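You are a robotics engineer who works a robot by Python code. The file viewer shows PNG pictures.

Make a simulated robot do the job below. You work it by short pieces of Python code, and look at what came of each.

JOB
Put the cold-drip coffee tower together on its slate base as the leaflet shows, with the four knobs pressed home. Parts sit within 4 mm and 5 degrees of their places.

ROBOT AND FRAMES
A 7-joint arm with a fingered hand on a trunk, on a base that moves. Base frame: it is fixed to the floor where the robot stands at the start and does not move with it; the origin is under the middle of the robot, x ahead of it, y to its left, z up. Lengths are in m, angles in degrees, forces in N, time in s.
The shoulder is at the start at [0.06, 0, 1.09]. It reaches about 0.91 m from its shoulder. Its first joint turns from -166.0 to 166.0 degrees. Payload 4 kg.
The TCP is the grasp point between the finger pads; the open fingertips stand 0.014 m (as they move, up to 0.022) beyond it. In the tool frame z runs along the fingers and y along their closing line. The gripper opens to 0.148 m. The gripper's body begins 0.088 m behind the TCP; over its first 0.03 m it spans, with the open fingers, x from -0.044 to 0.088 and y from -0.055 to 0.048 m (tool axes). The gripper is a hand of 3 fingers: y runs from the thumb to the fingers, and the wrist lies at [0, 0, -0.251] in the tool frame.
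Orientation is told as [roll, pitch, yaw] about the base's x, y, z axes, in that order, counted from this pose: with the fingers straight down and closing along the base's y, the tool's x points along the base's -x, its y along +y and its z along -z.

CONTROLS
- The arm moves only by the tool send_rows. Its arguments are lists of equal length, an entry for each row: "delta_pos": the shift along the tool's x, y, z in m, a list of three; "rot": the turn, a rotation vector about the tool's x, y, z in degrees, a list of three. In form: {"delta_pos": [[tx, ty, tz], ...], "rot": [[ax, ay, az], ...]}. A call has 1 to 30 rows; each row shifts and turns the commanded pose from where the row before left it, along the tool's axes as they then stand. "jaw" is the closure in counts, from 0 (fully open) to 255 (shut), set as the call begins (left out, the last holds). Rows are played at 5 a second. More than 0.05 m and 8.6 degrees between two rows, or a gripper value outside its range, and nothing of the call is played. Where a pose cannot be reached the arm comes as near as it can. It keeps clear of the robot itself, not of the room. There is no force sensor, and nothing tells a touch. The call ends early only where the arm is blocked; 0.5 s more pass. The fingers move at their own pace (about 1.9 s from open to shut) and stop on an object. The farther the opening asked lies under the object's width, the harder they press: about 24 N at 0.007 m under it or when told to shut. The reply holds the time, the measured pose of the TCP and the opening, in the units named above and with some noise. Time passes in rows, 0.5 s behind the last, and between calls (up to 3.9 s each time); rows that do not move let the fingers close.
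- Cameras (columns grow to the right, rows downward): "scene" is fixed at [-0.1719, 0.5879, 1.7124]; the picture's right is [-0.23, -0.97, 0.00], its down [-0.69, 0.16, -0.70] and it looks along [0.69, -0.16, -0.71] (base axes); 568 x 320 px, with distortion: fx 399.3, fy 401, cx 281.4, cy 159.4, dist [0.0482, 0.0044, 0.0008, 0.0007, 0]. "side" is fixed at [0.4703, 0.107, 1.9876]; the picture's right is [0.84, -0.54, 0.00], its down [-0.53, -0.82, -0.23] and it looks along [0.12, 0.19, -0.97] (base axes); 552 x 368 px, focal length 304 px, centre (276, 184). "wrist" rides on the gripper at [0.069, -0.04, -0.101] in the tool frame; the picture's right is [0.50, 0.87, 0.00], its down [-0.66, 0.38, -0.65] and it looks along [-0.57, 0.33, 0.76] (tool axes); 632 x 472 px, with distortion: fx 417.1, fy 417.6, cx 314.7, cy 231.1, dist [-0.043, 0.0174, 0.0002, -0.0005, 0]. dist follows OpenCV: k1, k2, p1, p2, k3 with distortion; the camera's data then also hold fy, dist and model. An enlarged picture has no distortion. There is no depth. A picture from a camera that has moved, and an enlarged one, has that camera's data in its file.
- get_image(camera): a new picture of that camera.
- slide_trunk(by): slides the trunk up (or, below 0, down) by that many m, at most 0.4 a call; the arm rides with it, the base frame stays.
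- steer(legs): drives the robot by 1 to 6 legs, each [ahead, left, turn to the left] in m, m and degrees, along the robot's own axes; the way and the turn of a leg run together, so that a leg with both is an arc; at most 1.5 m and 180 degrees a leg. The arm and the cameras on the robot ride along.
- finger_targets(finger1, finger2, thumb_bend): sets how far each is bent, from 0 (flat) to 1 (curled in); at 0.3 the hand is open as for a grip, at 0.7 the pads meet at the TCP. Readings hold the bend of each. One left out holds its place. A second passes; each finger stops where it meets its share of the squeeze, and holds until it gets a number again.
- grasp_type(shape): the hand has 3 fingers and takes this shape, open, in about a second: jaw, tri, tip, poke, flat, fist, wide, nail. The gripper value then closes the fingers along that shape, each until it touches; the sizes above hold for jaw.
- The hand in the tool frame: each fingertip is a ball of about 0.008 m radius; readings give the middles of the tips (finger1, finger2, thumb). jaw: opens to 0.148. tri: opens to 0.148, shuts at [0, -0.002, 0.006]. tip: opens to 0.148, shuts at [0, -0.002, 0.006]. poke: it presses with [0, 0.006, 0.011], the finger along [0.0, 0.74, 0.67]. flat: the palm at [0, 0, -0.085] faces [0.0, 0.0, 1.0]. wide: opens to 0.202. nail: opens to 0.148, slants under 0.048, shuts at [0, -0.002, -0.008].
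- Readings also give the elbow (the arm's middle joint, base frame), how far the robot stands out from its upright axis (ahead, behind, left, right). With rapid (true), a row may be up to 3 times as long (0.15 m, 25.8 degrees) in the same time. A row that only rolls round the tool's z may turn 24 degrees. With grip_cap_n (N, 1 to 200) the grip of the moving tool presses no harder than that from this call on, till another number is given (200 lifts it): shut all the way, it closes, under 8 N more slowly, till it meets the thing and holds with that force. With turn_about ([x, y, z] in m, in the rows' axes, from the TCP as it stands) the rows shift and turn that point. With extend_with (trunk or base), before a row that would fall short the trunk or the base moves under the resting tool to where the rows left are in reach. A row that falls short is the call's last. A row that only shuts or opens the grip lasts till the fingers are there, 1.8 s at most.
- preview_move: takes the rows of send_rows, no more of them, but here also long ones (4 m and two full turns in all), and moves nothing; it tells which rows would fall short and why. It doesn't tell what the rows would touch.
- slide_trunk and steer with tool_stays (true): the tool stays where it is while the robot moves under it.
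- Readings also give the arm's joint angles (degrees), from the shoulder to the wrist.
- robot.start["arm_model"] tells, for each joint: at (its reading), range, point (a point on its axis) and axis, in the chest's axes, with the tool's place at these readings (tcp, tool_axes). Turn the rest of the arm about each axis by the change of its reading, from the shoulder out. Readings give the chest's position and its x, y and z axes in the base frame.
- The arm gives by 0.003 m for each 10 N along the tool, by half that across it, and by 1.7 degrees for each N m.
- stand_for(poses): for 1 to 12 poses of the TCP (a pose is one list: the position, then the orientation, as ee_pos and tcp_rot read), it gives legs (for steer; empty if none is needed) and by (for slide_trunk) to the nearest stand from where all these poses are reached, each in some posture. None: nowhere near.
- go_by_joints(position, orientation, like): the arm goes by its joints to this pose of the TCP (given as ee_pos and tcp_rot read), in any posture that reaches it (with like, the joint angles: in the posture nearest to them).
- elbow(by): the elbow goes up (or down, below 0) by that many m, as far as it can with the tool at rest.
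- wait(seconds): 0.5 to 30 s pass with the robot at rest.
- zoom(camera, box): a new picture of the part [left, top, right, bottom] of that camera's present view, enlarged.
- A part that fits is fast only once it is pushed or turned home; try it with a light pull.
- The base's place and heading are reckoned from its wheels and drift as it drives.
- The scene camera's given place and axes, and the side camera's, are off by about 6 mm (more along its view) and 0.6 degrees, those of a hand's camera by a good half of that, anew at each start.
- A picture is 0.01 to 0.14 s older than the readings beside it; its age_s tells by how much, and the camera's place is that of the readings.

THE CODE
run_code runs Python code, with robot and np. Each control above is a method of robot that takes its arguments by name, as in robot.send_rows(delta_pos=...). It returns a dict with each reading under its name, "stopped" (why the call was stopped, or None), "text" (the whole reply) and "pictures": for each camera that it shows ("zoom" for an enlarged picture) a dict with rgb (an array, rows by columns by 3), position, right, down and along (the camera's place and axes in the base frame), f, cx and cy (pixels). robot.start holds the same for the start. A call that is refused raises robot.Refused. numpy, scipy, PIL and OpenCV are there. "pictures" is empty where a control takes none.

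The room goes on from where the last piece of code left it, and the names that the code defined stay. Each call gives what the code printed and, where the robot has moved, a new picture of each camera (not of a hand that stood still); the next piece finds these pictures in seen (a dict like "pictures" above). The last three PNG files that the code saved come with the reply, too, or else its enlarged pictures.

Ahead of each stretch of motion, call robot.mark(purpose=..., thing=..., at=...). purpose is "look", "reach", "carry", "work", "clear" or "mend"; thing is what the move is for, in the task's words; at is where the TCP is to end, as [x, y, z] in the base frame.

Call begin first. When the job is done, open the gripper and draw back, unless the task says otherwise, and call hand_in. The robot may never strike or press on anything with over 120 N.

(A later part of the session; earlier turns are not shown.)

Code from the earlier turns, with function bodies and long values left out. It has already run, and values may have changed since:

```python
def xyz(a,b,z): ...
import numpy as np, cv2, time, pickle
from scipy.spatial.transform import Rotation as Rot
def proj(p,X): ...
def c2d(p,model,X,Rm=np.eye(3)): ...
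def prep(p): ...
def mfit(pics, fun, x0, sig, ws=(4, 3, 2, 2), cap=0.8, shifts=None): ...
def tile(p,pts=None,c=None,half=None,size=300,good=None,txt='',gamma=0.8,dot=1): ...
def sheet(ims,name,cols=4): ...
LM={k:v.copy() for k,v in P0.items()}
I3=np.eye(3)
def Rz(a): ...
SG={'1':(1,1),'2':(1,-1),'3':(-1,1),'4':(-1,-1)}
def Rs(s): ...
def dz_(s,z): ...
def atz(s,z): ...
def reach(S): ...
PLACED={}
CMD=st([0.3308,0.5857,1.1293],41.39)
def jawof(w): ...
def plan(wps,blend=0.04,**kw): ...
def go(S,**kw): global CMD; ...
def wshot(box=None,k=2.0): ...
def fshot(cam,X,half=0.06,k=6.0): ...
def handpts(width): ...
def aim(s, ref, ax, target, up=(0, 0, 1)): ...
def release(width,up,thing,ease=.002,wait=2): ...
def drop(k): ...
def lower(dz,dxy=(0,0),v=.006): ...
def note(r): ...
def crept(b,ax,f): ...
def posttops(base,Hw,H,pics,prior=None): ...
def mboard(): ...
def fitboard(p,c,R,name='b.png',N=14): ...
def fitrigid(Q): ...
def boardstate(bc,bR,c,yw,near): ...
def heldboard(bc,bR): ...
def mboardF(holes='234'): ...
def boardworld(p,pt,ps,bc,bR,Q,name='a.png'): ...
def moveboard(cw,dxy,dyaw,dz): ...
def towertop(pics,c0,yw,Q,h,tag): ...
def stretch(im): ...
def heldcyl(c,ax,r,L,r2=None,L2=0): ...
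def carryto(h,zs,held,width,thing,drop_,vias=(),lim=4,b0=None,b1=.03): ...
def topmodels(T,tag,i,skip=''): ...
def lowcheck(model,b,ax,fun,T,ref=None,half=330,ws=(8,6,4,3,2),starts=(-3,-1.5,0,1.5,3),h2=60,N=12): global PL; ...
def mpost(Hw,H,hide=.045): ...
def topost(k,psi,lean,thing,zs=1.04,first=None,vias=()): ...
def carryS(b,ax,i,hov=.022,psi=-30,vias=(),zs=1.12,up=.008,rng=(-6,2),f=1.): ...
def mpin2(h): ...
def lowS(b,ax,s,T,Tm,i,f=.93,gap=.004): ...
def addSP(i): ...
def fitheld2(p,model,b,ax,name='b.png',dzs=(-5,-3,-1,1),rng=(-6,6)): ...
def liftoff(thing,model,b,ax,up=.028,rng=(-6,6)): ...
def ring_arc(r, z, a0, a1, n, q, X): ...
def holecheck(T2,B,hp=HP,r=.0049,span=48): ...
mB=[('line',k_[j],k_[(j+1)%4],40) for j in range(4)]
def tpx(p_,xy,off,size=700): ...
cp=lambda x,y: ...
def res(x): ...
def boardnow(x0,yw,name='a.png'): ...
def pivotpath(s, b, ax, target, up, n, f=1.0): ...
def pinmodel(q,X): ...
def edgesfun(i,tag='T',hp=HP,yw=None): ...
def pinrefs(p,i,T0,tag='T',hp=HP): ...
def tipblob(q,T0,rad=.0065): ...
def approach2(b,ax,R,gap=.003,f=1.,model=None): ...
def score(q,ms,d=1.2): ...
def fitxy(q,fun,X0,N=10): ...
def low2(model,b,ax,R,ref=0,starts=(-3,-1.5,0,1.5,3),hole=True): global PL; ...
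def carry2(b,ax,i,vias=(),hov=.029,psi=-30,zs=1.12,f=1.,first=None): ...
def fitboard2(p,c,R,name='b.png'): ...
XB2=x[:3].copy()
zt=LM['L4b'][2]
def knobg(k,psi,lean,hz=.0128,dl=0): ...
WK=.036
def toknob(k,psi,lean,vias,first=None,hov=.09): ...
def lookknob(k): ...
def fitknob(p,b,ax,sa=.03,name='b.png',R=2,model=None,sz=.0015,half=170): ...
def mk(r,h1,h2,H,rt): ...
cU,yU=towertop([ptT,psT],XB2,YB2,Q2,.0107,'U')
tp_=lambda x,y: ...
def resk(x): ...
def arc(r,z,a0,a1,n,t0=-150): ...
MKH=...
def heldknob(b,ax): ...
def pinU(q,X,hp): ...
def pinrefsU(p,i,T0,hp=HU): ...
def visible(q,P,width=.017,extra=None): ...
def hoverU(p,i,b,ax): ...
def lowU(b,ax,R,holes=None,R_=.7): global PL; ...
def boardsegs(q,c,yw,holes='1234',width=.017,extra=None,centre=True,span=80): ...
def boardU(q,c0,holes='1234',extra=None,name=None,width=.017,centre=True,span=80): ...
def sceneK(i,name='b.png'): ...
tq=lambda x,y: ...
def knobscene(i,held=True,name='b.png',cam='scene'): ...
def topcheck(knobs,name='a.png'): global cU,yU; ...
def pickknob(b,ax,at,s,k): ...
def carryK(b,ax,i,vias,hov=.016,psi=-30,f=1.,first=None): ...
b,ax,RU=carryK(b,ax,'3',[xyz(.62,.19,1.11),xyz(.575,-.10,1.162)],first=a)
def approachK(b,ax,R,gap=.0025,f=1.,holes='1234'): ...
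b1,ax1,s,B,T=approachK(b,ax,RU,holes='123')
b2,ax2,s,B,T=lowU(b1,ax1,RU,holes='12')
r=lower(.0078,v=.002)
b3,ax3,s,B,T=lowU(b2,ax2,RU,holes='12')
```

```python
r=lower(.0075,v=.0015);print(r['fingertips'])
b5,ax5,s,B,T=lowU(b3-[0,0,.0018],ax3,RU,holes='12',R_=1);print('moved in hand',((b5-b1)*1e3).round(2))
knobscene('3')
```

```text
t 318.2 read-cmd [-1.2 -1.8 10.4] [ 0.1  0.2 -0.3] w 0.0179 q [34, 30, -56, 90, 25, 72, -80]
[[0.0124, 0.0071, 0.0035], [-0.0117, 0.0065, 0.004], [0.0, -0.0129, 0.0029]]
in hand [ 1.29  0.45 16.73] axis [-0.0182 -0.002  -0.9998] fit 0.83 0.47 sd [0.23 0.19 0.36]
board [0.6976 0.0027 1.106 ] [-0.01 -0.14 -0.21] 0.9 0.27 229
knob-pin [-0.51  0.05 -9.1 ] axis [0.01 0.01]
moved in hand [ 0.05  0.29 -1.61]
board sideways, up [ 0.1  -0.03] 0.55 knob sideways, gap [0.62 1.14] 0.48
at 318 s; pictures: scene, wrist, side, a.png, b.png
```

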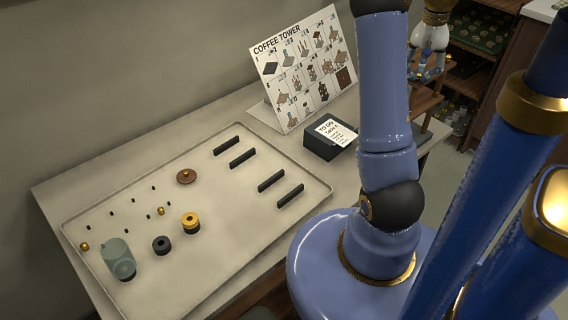

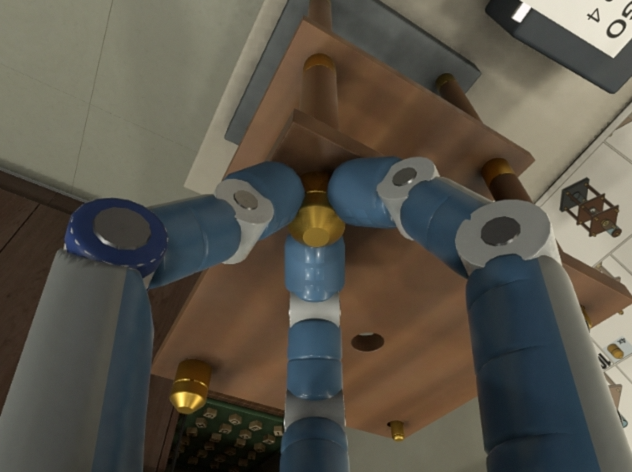

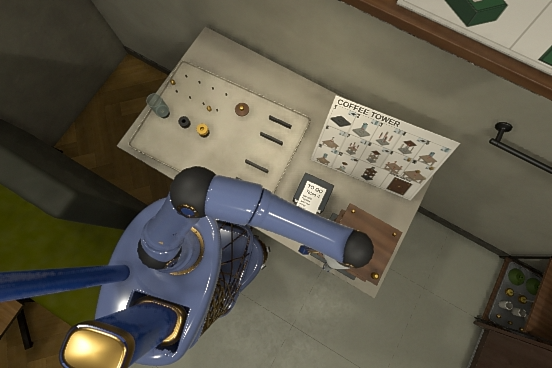

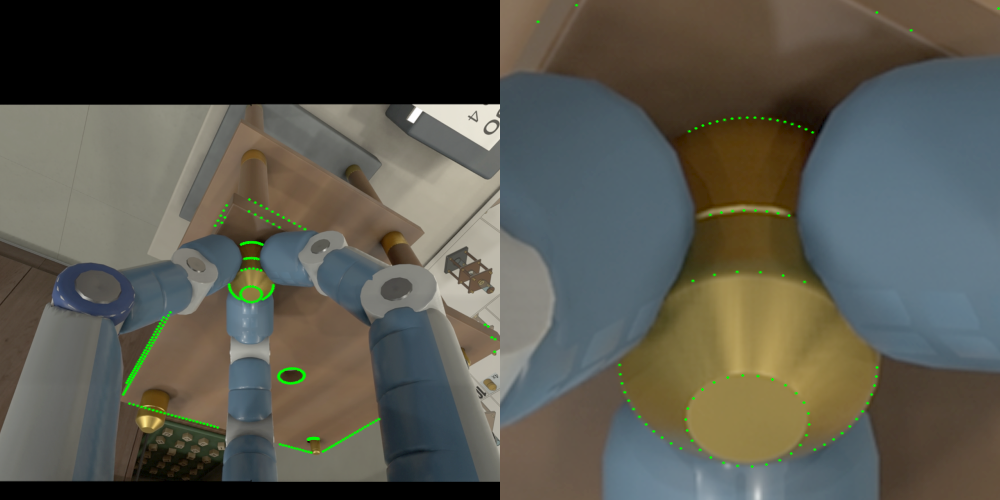

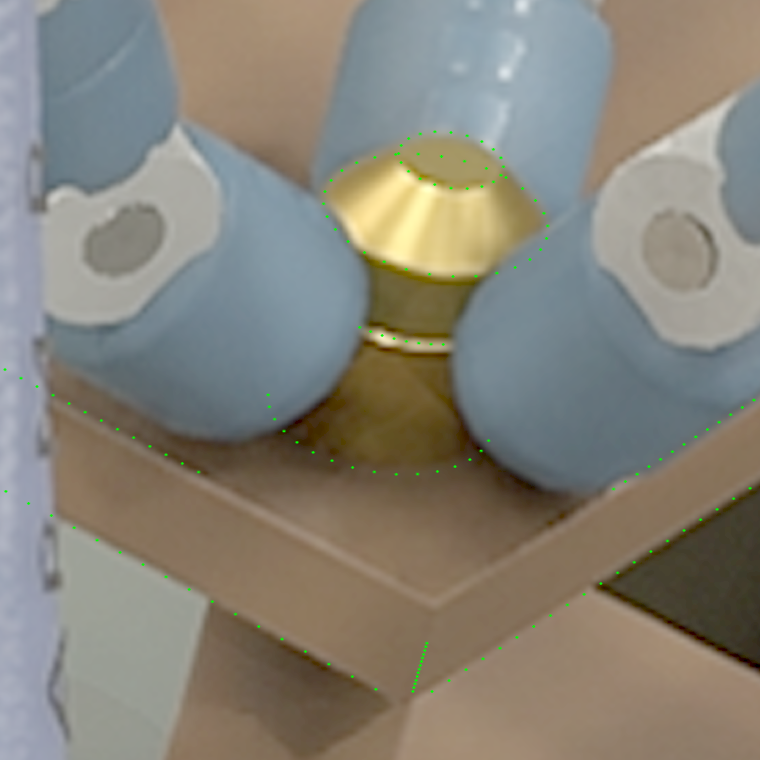

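```python
robot.mark(purpose='work',thing='knob',at=dz_(CMD,.0128)[:3].tolist())
r=go(plan([dz_(CMD,.0128)],v=.003,acc=.002));print(r['fingertips'])
b6,ax6,s,B,T=lowU(b5+[0,0,.0015],ax5,RU,holes='12',R_=1);print('moved in hand',((b6-b1)*1e3).round(2))
knobscene('3')
```

```text
t 319.5 read-cmd [-1.7 -1.2  1.1] [ 0.1 -0.2 -0.2] w 0.0179 q [34, 30, -56, 89, 25, 73, -80]
[[0.0124, 0.0071, 0.0035], [-0.0117, 0.0065, 0.004], [0.0, -0.0129, 0.0029]]
in hand [ 1.46  0.53 17.83] axis [-0.0163  0.0004 -0.9999] fit 0.83 0.49 sd [0.23 0.2  0.38]
board [0.6984 0.0023 1.106 ] [ 0.34  0.33 -0.43] 0.89 0.32 224
knob-pin [-0.57  0.38 -8.94] axis [0.52 0.13]
moved in hand [ 0.22  0.37 -0.51]
board sideways, up [-0.07  2.42] 0.4 knob sideways, gap [0.1  1.66] 0.4
at 320 s; pictures: scene, wrist, side, a.png, b.png
```

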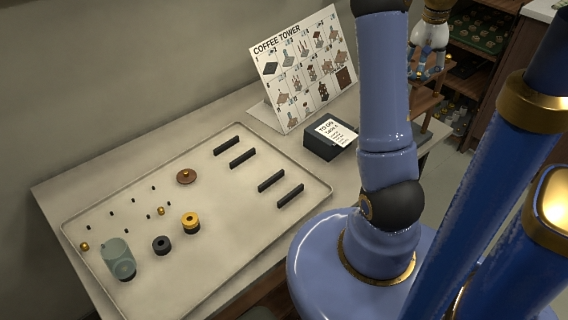

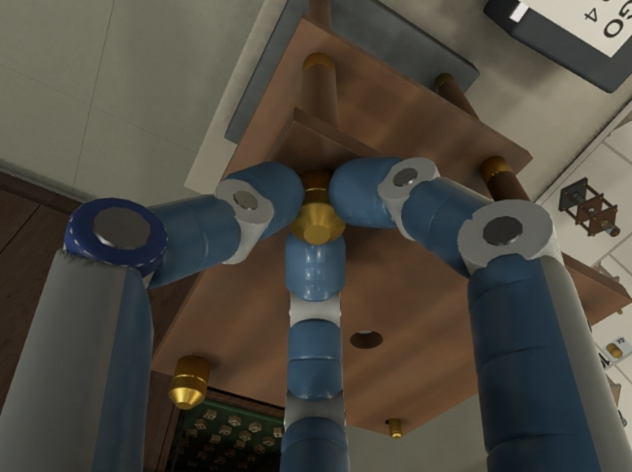

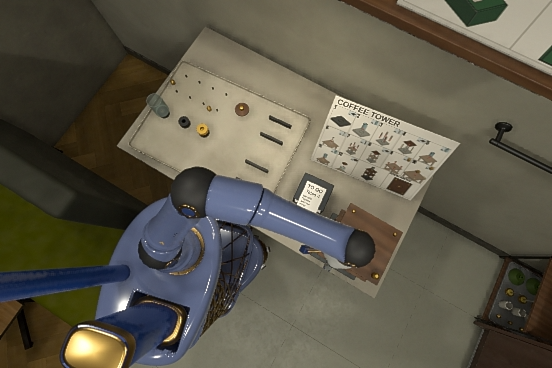

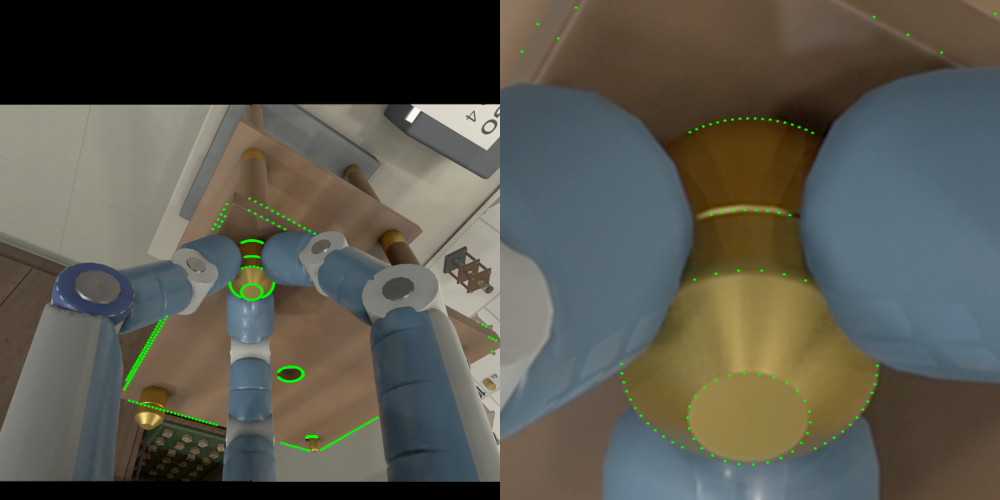

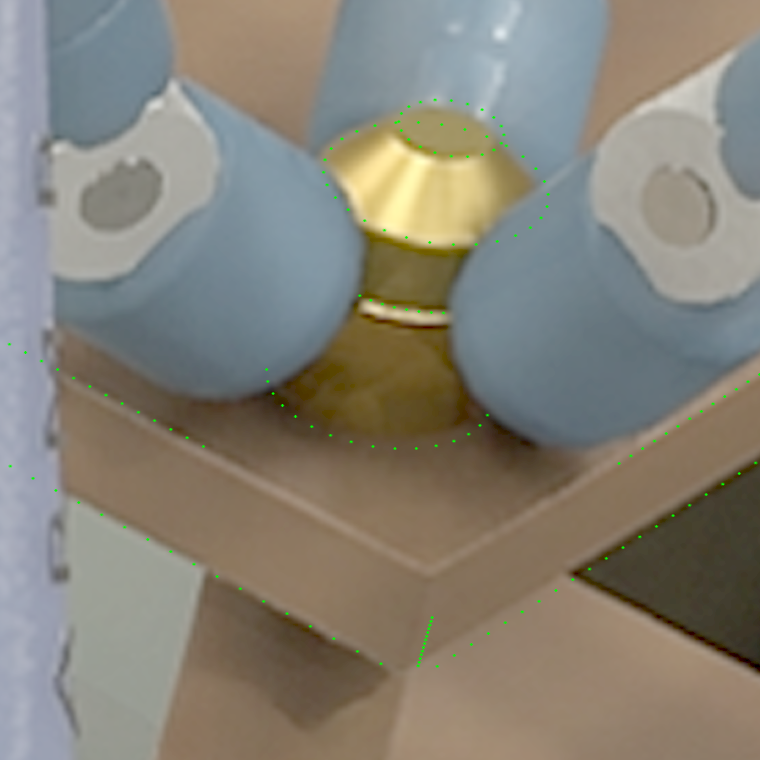

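```python
r=lower(.0026,v=.002)
PLACED['K3']=[('c',LM['U3'].copy(),.009,1.105,1.129)]
r=release(WK,.04,'knob',ease=0)
b,ax,at,s=toknob('k3',-54,0,[xyz(.60,-.08,1.16)])
```

```text
t 320.2 read-cmd [ 0.1 -2.2  0.8] [ 0.1 -0.2 -0.2] w 0.0179 q [34, 30, -56, 90, 25, 72, -80]
t 322.7 read-cmd [ 0.1 -1.4  2.5] [ 0.1 -0.1 -0.3] w 0.0369 q [35, 28, -57, 85, 23, 78, -78]
rows 24 reach 0.576 clear [(7.3, 'k3'), (11.5, 'pegs'), (20.4, 'K3')]
t 328.1 read-cmd [1.9 0.1 2.1] [-0.4 -0.2 -0.2] w 0.0369 q [-23, 63, -19, 71, 22, 49, -49]
in hand [ 2.97 -0.12 18.03] axis [ 0.0026 -0.0049 -1.    ] fit 0.8 0.5 sd [0.19 0.12 0.32]
at tips [ 3.0066 -0.1818  5.    ] map [3.0904 0.4635 5.    ] bottom 17.828143571835234 18.02922796515361
at 328 s; pictures: scene, wrist, side, a.png
```

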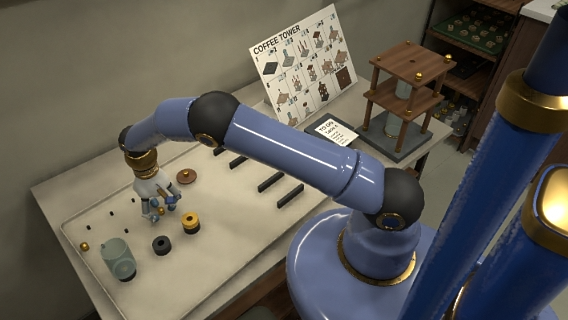

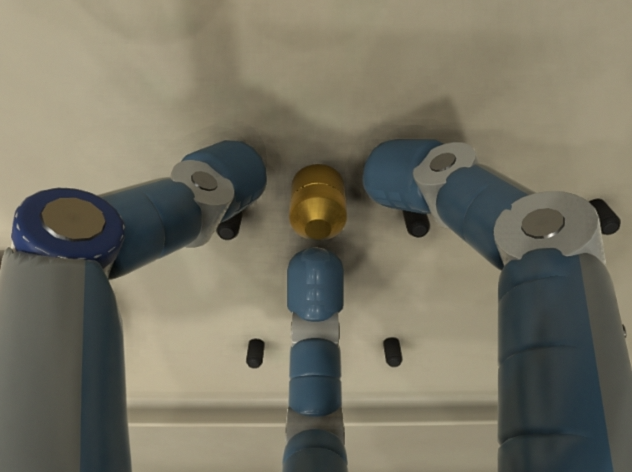

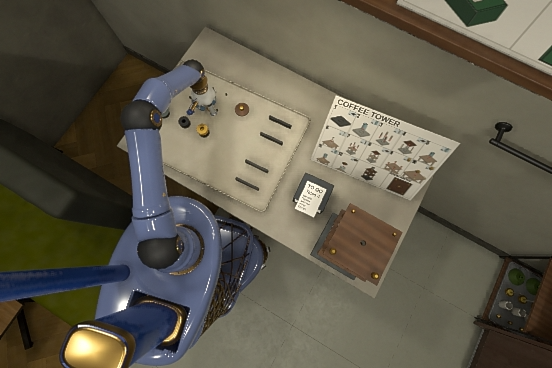

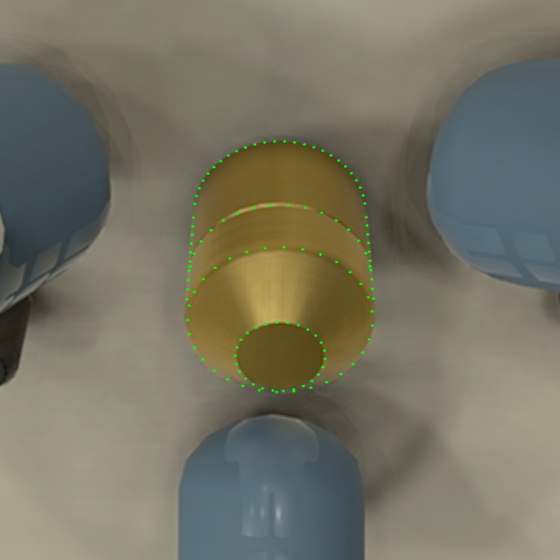

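```python
xT=topcheck('34','c.png')
def closeon(at,s,w=.010,c0=(.0003,-.0002),dz=0):
    d=Rs(s)@np.r_[at[:2]-c0,0];d[2]=dz;assert np.linalg.norm(d)<.0045
    g=CMD.copy();g[:3]+=d;r=go(np.array([CMD,g,g,g]),jaw=jawof(w));print(r['fingertips']);return r
def pickknob(b,ax,at,s,k,zb=.0198):
    dz=np.clip(zb-b[2],-.002,.002);closeon(at,s,w=.010,dz=dz)
    robot.mark(purpose='carry',thing='knob',at=dz_(CMD,.02)[:3].tolist())
    r=go(plan([dz_(CMD,.02)],v=.012,acc=.005));print(r['fingertips'])
    p=wshot();b,ax=fitknob(p,b-np.r_[at[:2],0]+[.0008,.0003,dz-.0018],ax,model=MKH,half=120);drop(k);return b,ax
b,ax=pickknob(b,ax,at,s,'k3')
```

```text
board [0.6984 0.0008 1.1049] [-0.16 -0.3  -0.1 ] 0.87 0.37
pin 1 from hole [-1.26  1.56 10.6 ] moved [-0.15  0.03  0.  ]
pin 2 from hole [-0.85  1.5  10.17] moved [-0.13  0.08 -0.01]
knob 3 from hole [-0.19  0.47  1.39] tilt [ 0.4 -0.4] 0.81
knob 4 from hole [-0.01  0.72  0.98] tilt [ 0.3 -0.1] 0.77
t 329.1 read-cmd [ 1.9 -0.5  1.8] [-0.4 -0.2 -0.2] w 0.018 q [-24, 62, -20, 72, 24, 49, -50]
[[0.0113, 0.007, 0.004], [-0.0107, 0.0068, 0.0044], [-0.0001, -0.0141, 0.0039]]
t 330.3 read-cmd [ 1.9 -2.2  2.5] [-0.4 -0.2 -0.2] w 0.0185 q [-24, 60, -21, 72, 23, 51, -49]
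[[0.0113, 0.007, 0.004], [-0.0107, 0.0068, 0.0044], [-0.0001, -0.0141, 0.0039]]
in hand [ 0.44  0.19 19.32] axis [ 0.002  -0.0332 -0.9994] fit 0.74 0.35 sd [0.24 0.2  0.39]
at 330 s; pictures: scene, wrist, side, c.png, b.png
```

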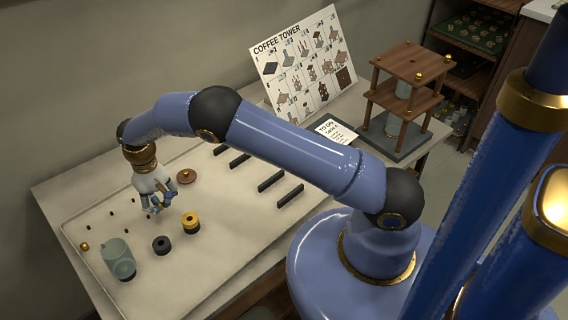

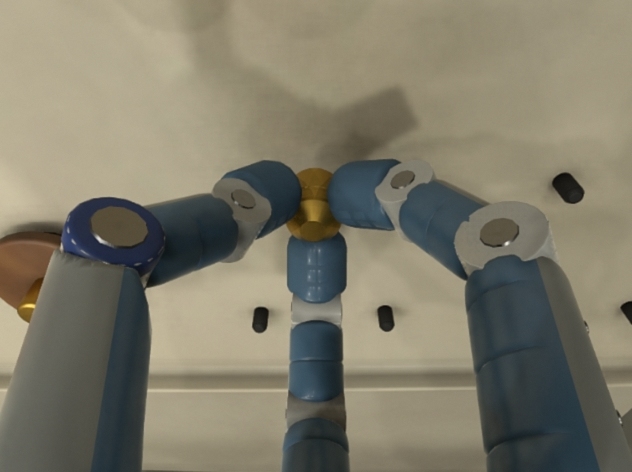

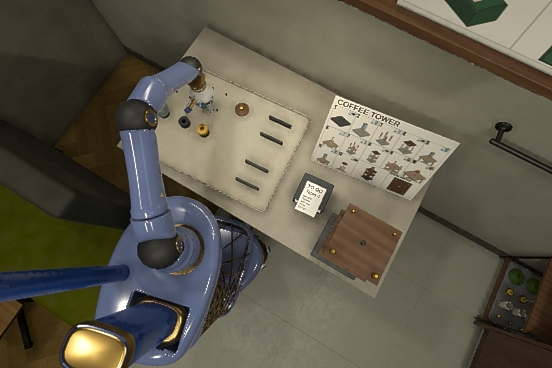

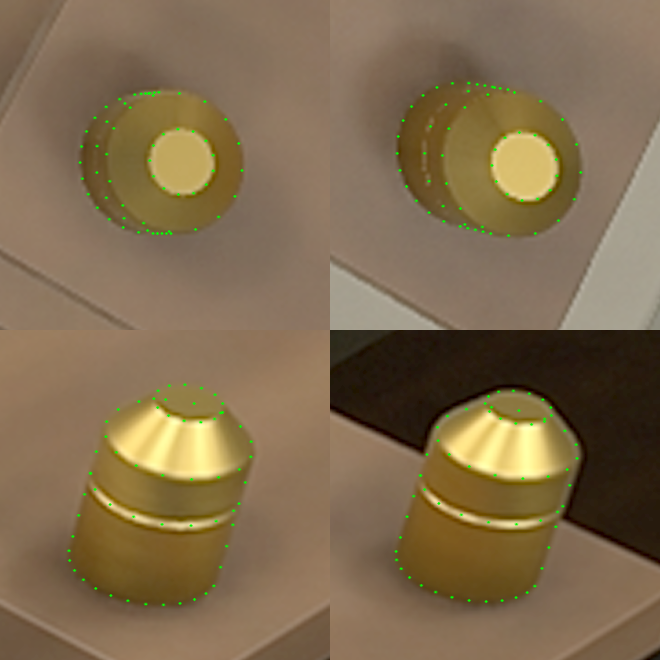

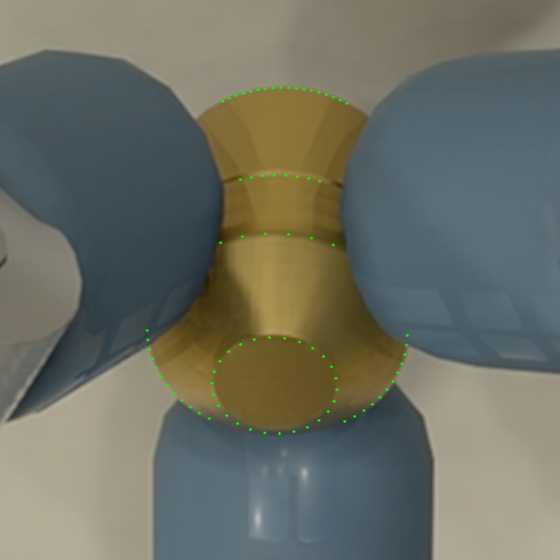

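```python
a=atz(CMD,.98)
b,ax,RU=carryK(b,ax,'1',[xyz(.72,.12,1.13),xyz(.69,-.10,1.163)],first=a)
```

```text
rows 21 reach 0.604 clear [(14.8, 'SP1'), (25.5, 'board2'), (26.8, 'pegs')]
t 335.3 read-cmd [-0.4 -1.7  1.8] [ 0.   0.1 -0.2] w 0.0185 q [38, 43, -48, 60, 28, 88, -75]
in hand [ 0.48 -0.09 19.16] axis [-0.0189 -0.025  -0.9995] fit 0.39 0.38 sd [0.77 0.51 0.75]
pin [0.7248 0.0911 1.1156] 0.79 0.32 hole-pin [ 0.17 -1.03  0.  ] 0.29
board [0.6979 0.0013 1.1035] [-0.12 -0.06 -0.03] 0.88 0.37 181
pin-hole [-0.58  0.95 10.6 ] bottom-pin [ 1.81 -1.33 17.35] axis [ 1.16 -0.45]
at 335 s; pictures: scene, wrist, side, b.png, c.png
```

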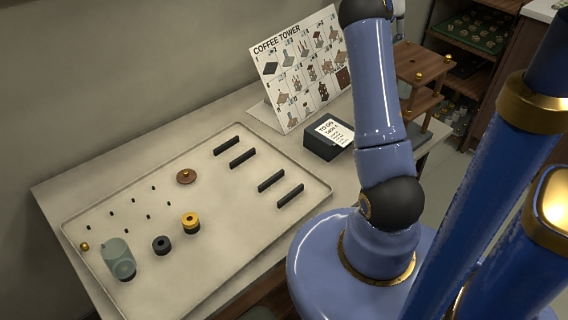

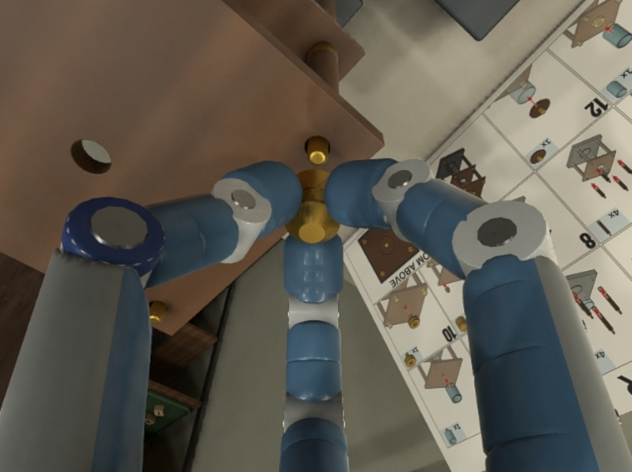

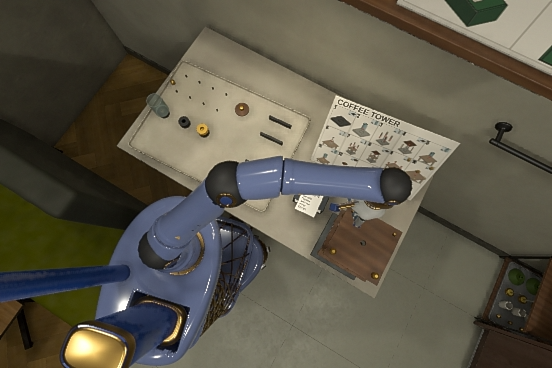

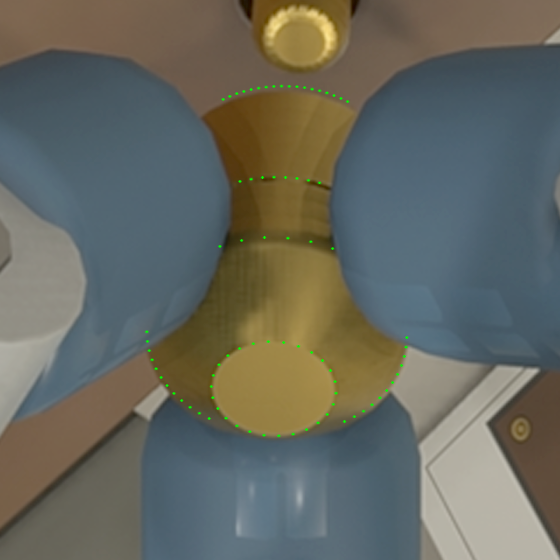

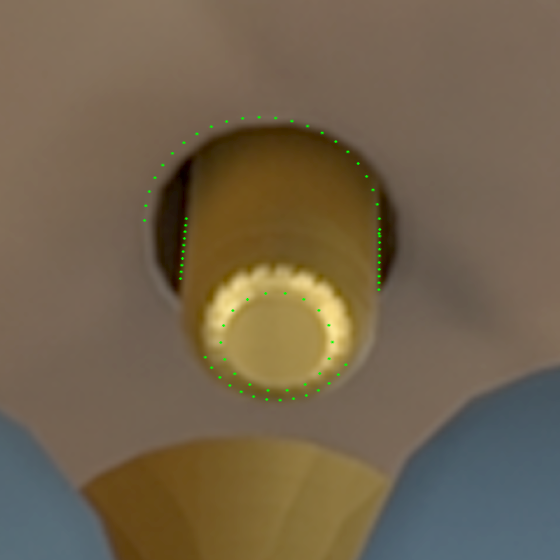

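```python
b=b+np.array([-.866,.5,0])*.0003
b1,ax1,s,B,T=approachK(b,ax,RU,holes='12')
```

```text
reach 0.604
t 336.5 read-cmd [-1.2 -2.2  1.6] [ 0.   0.1 -0.2] w 0.0185 q [37, 42, -48, 64, 28, 85, -76]
in hand [ 0.06  0.   19.13] axis [-0.0056 -0.0262 -0.9996] fit 0.83 0.46 sd [0.25 0.19 0.42]
board [0.6976 0.0005 1.105 ] [-0.21 -0.06 -0.1 ] 0.85 0.4 182
knob-pin [-0.04 -0.57  2.59] axis [0.62 0.14]
at 337 s; pictures: scene, wrist, side, a.png
```

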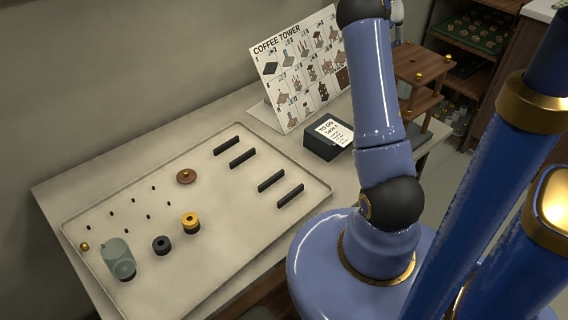

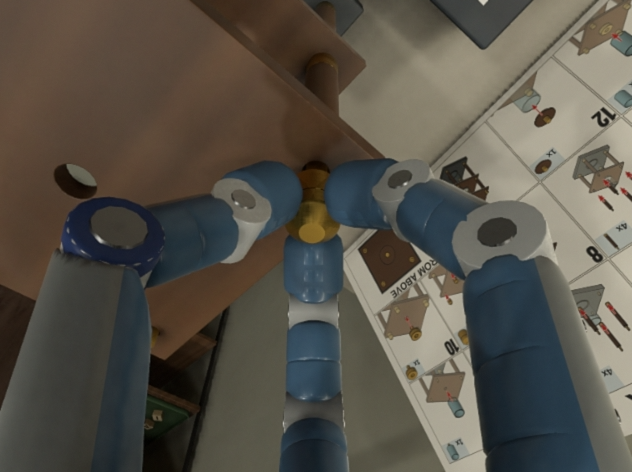

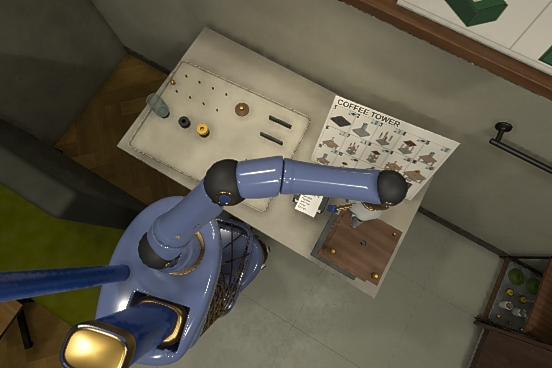

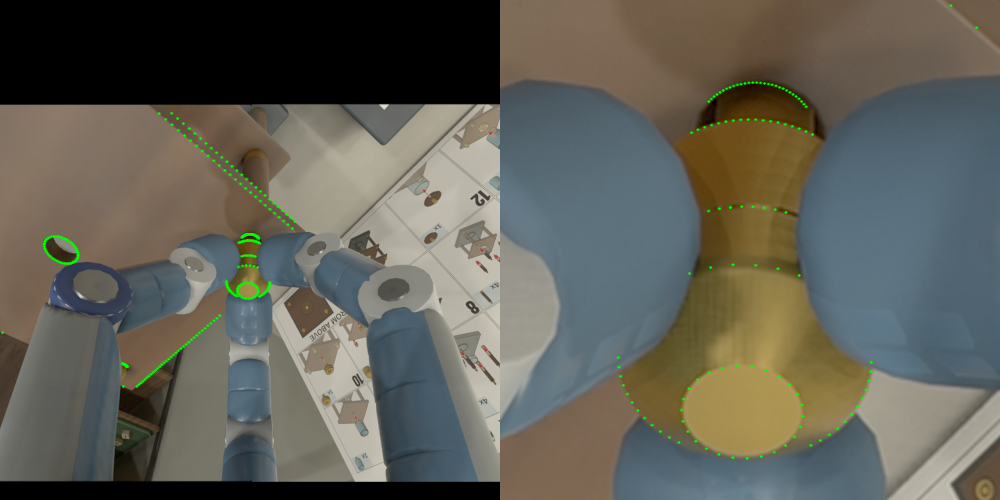

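```python
r=lower(.0072,(.0002,.0008),v=.003)
b2,ax2,s,B,T=lowU(b1,ax1,RU,holes='2');print('moved in hand',((b2-b1)*1e3).round(2))
```

```text
t 337.5 read-cmd [-0.6 -2.9  1.7] [ 0.   0.1 -0.2] w 0.0185 q [36, 42, -47, 65, 28, 84, -76]
in hand [ 0.29  0.01 18.64] axis [-0.0083 -0.0161 -0.9998] fit 0.87 0.47 sd [0.25 0.19 0.41]
board [0.6981 0.0009 1.1062] [ 0.04 -0.28 -0.15] 0.86 0.41 133
knob-pin [-0.04  0.7  -5.  ] axis [1.15 0.38]
moved in hand [ 0.23  0.01 -0.49]
at 338 s; pictures: scene, wrist, side, a.png
```

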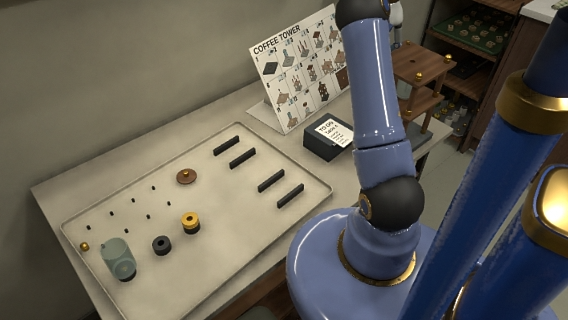

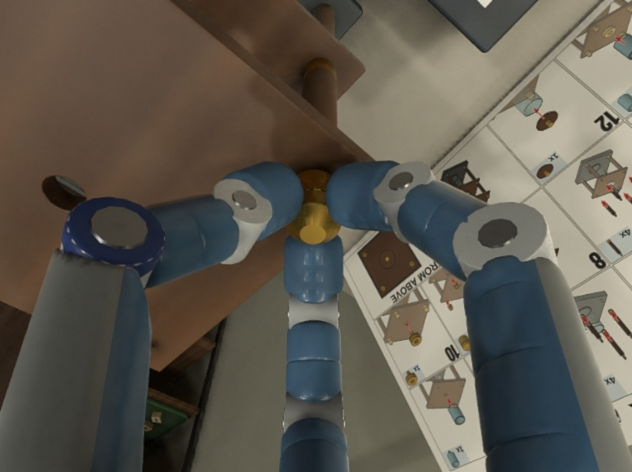

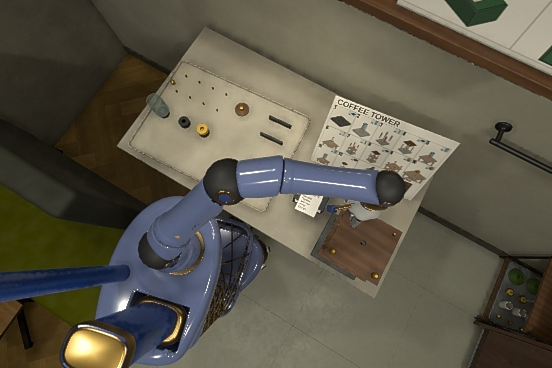

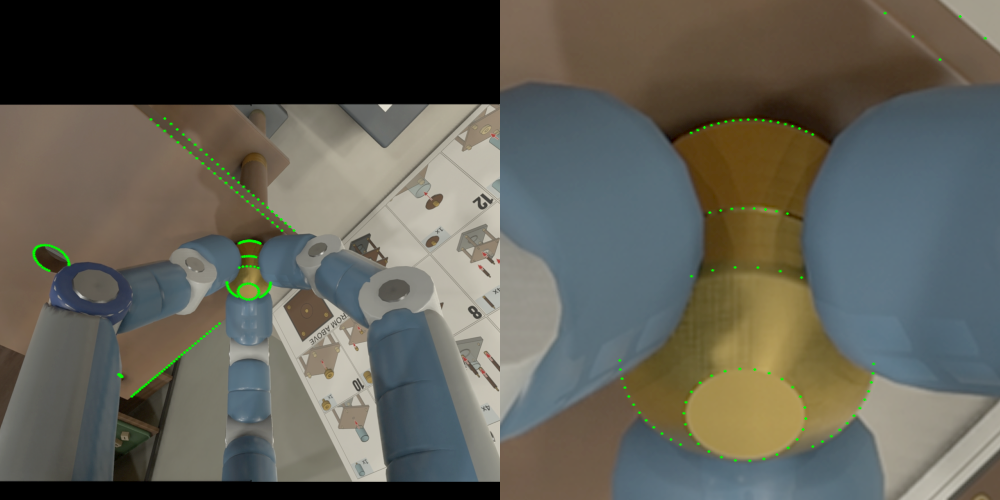

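```python
robot.mark(purpose='work',thing='knob',at=dz_(CMD,-.014)[:3].tolist())
r=lower(.007,v=.002);print(r['fingertips'])
b3,ax3,s,B,T=lowU(b2,ax2,RU,holes='2');print('moved in hand',((b3-b1)*1e3).round(2))
sceneK('4')
```

```text
t 338.5 read-cmd [-0.  -3.8  4. ] [ 0.1  0.1 -0.3] w 0.0184 q [36, 42, -47, 66, 28, 83, -76]
[[0.0107, 0.0073, 0.0041], [-0.0127, 0.0068, 0.0035], [0.0002, -0.0137, 0.004]]
in hand [-0.03  0.2  18.39] axis [ 0.01   -0.0282 -0.9996] fit 0.84 0.43 sd [0.24 0.19 0.39]
board [0.6982 0.0015 1.1051] [ 0.08 -0.35 -0.34] 0.88 0.43 117
knob-pin [-0.14  0.45 -8.8 ] axis [-0.26  0.74]
moved in hand [-0.08  0.2  -0.74]
at 339 s; pictures: scene, wrist, side, a.png, b.png
```

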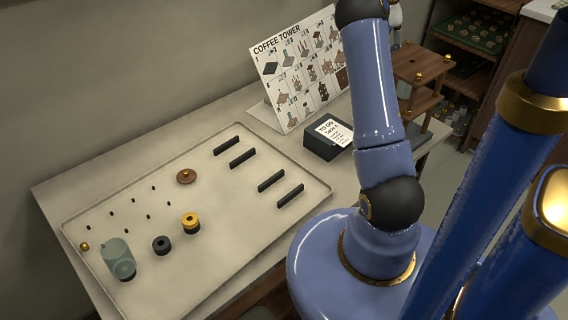

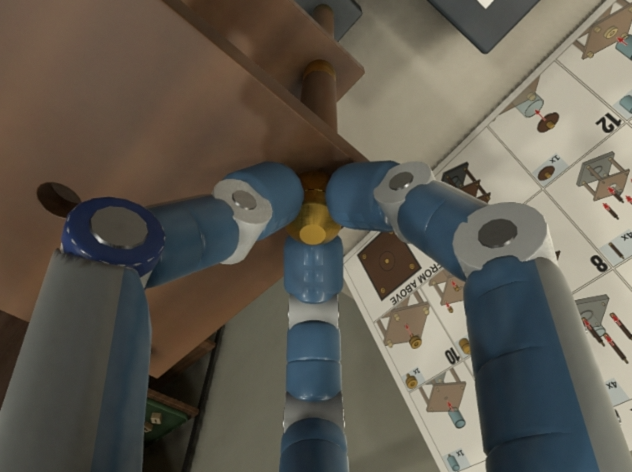

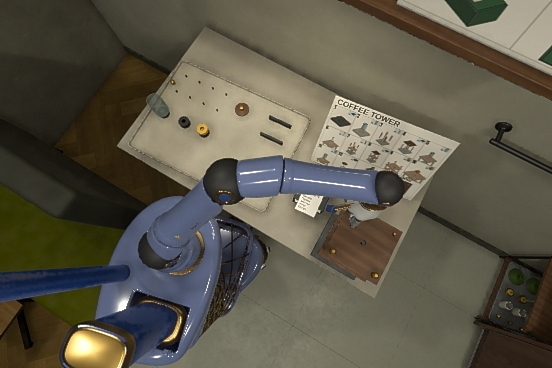

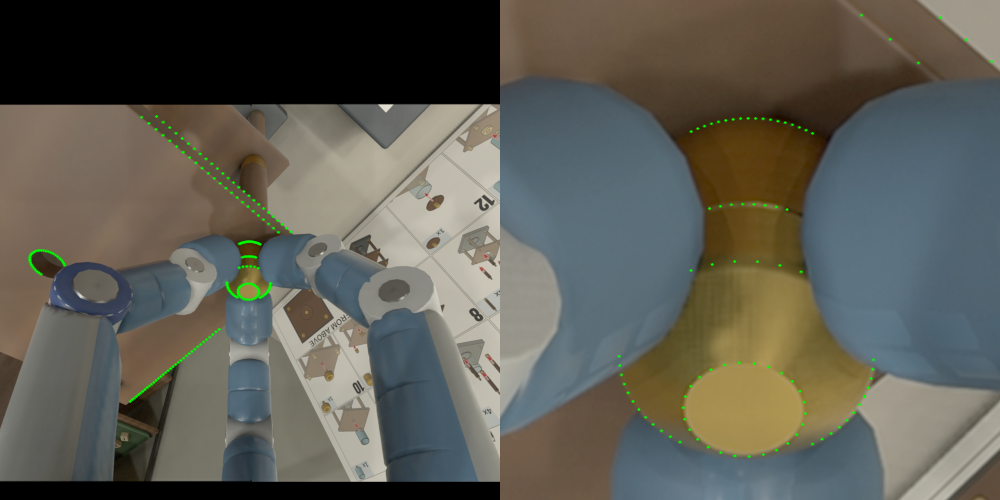

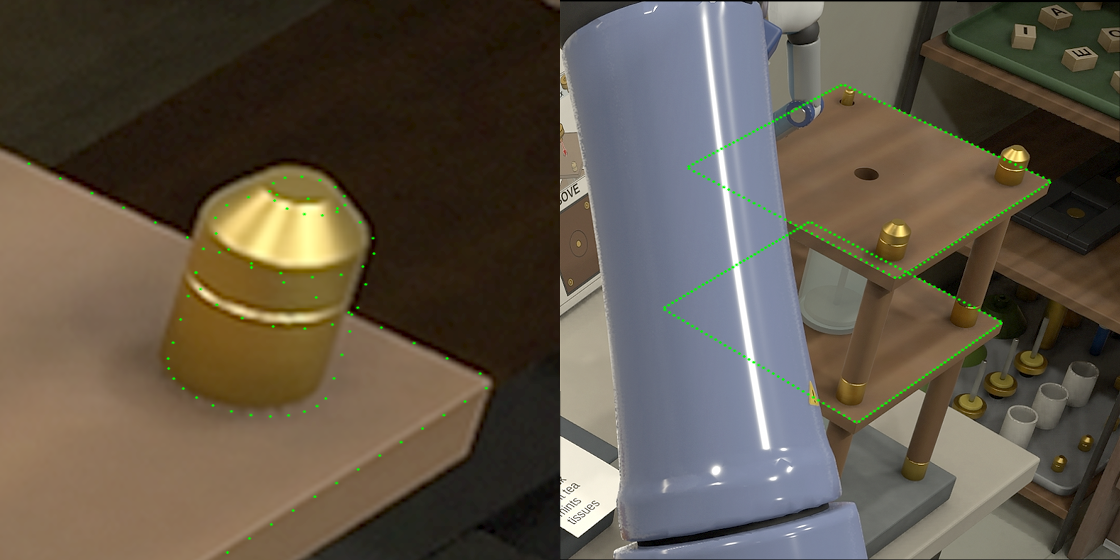

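```python
r=lower(.0075,v=.0015);print(r['fingertips'])
b5,ax5,s,B,T=lowU(b3-[0,0,.0015],ax3,RU,holes='2',R_=1);print('moved in hand',((b5-b1)*1e3).round(2))
assert np.linalg.norm((B-T)[:2])<.002 and (B-T)[2]<-.008
robot.mark(purpose='work',thing='knob',at=dz_(CMD,.0135)[:3].tolist())
r=go(plan([dz_(CMD,.0135)],v=.003,acc=.002));print(r['fingertips'])
b6,ax6,s,B,T=lowU(b5+[0,0,.0012],ax5,RU,holes='2',R_=1);print('moved in hand',((b6-b1)*1e3).round(2))
def tiltnow():
    pt=fshot('side',XB2,.125);ps=fshot('scene',XB2,.14);prep(pt);prep(ps)
    x,sd,fr,rms=mfit([pt,ps],lambda x:[(mB+[('hole',0,0,0,.0079,30)],x[:3],Rot.from_rotvec(x[3:]).as_matrix()@Rz(yU))],xT,[.001,.001,.002,.02,.02,.005],(4,3,2,1.5))
    print('corners up',[round((x[2]-xT[2]+((Rot.from_rotvec(x[3:]).as_matrix()-Rot.from_rotvec(xT[3:]).as_matrix())@Rz(yU)@(np.r_[SG[i],0]*.0657))[2])*1e3,2) for i in '1234'],round(fr,2))
tiltnow()
```

```text
t 339.8 read-cmd [-0.8 -1.8 11.9] [ 0.   0.5 -0.4] w 0.0185 q [36, 42, -47, 66, 28, 82, -76]
[[0.0108, 0.006, 0.0044], [-0.0119, 0.0076, 0.0039], [0.0002, -0.0137, 0.004]]
in hand [-0.85  0.93 18.48] axis [ 0.0085 -0.0382 -0.9992] fit 0.68 0.37 sd [0.43 0.29 0.46]
board [0.6991 0.0026 1.1046] [-0.09 -0.22 -0.03] 0.84 0.39 116
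knob-pin [ 0.59 -0.04 -9.61] axis [-0.96  0.6 ]
moved in hand [-0.91  0.93 -0.65]
t 341.1 read-cmd [ 0.5 -2.4  1.2] [ 0.   0.1 -0.2] w 0.0185 q [36, 42, -47, 65, 28, 83, -76]
[[0.0108, 0.006, 0.0044], [-0.0119, 0.0076, 0.0039], [0.0002, -0.0137, 0.004]]
in hand [-1.07  0.77 19.96] axis [ 0.0147 -0.0397 -0.9991] fit 0.66 0.32 sd [0.43 0.29 0.47]
board [0.6973 0.0014 1.1063] [-0.13 -0.23 -0.45] 0.79 0.37 121
knob-pin [ 0.24 -0.04 -9.1 ] axis [-0.8   0.53]
moved in hand [-1.12  0.77  0.83]
corners up [np.float64(2.31), np.float64(2.3), np.float64(0.12), np.float64(0.1)] 0.73
at 341 s; pictures: scene, wrist, side, a.png
```

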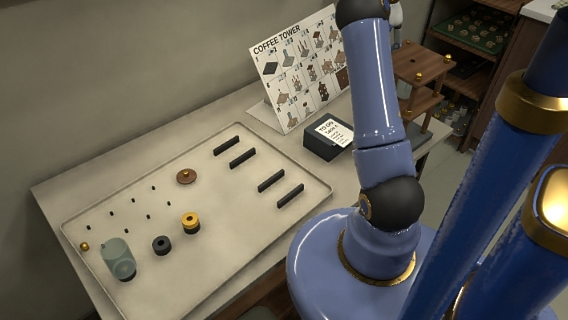

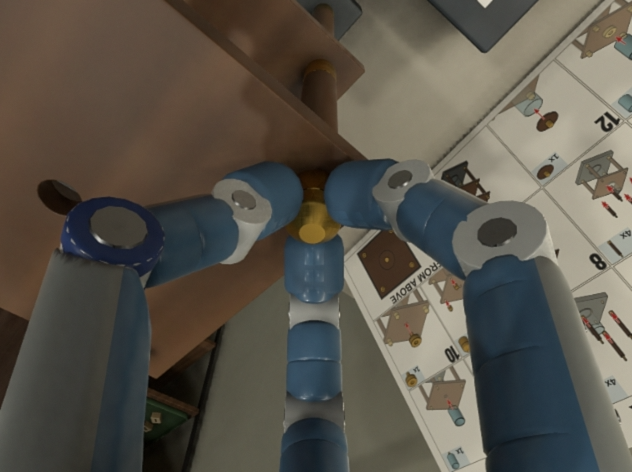

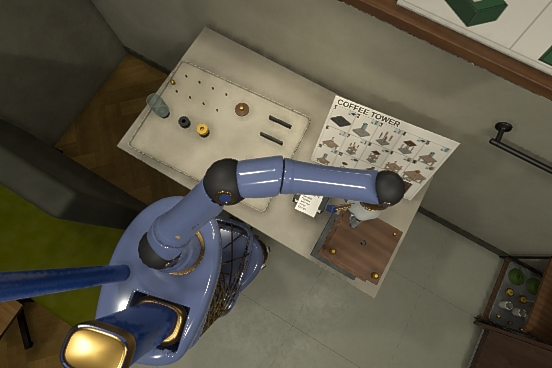

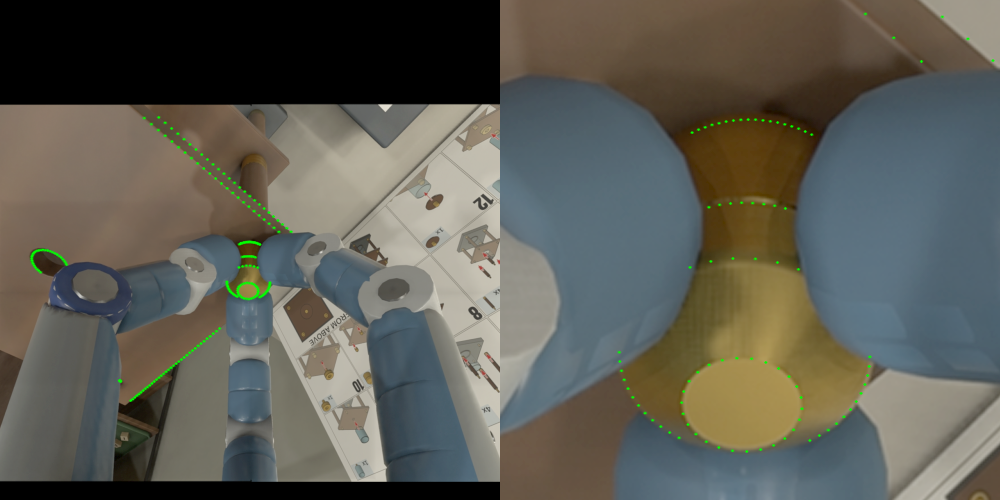

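```python
r=lower(.0023,v=.002)
PLACED['K1']=[('c',LM['U1'].copy(),.009,1.105,1.129)]
r=release(WK,.04,'knob',ease=0)
g=knobg('k4',-12,11.5);H=handpts(WK);P=g[:3]+H[:,:3]@Rs(g).T;lowp=P[:,2]-H[:,3]-zt
print(g,[(j,(P[j]-LM['k4'])[:2].round(3),round(lowp[j],4),H[j,3]) for j in np.argsort(lowp)[:10]])
ims=[]
for cam in('side','scene'):
    p_=fshot(cam,LM['k4'],.08);prep(p_)
    a=np.concatenate([c2d(p_,[('ring',H[j,3],0,'all',24)],np.r_[P[j,:2],zt+.006],I3)[0] for j in np.argsort(lowp)[:6]])
    ims.append(tile(p_,a,c=proj(p_,LM['k4']),half=p_['f']/np.linalg.norm(p_['position']-LM['k4'])*.075,size=640,gamma=.7))
sheet(ims,'a.png')
```

```text
t 341.7 read-cmd [-0.3 -1.7  2.5] [ 0.  -0.  -0.2] w 0.0185 q [36, 42, -47, 65, 28, 83, -76]
t 344.1 read-cmd [-0.  -1.7  2. ] [ 0.   0.1 -0.2] w 0.0354 q [38, 41, -47, 59, 27, 89, -75]
[ 0.4856  0.9441  0.8421 55.7615  4.3523 10.6446] [(np.int64(14), array([-0.024, -0.012]), np.float64(-0.0007), np.float64(0.0102)), (np.int64(13), array([-0.027, -0.013]), np.float64(0.0021), np.float64(0.0102)), (np.int64(44), array([ 0.022, -0.015]), np.float64(0.0022), np.float64(0.0102)), (np.int64(12), array([-0.029, -0.015]), np.float64(0.0049), np.float64(0.0102)), (np.int64(43), array([ 0.024, -0.017]), np.float64(0.0053), np.float64(0.0102)), (np.int64(11), array([-0.032, -0.016]), np.float64(0.0077), np.float64(0.0102)), (np.int64(42), array([ 0.026, -0.019]), np.float64(0.0083), np.float64(0.0102)), (np.int64(29), array([0.002, 0.026]), np.float64(0.0084), np.float64(0.0102)), (np.int64(10), array([-0.034, -0.018]), np.float64(0.0105), np.float64(0.0102)), (np.int64(41), array([ 0.028, -0.021]), np.float64(0.0114), np.float64(0.0102))]
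at 344 s; pictures: scene, wrist, side, a.png
```

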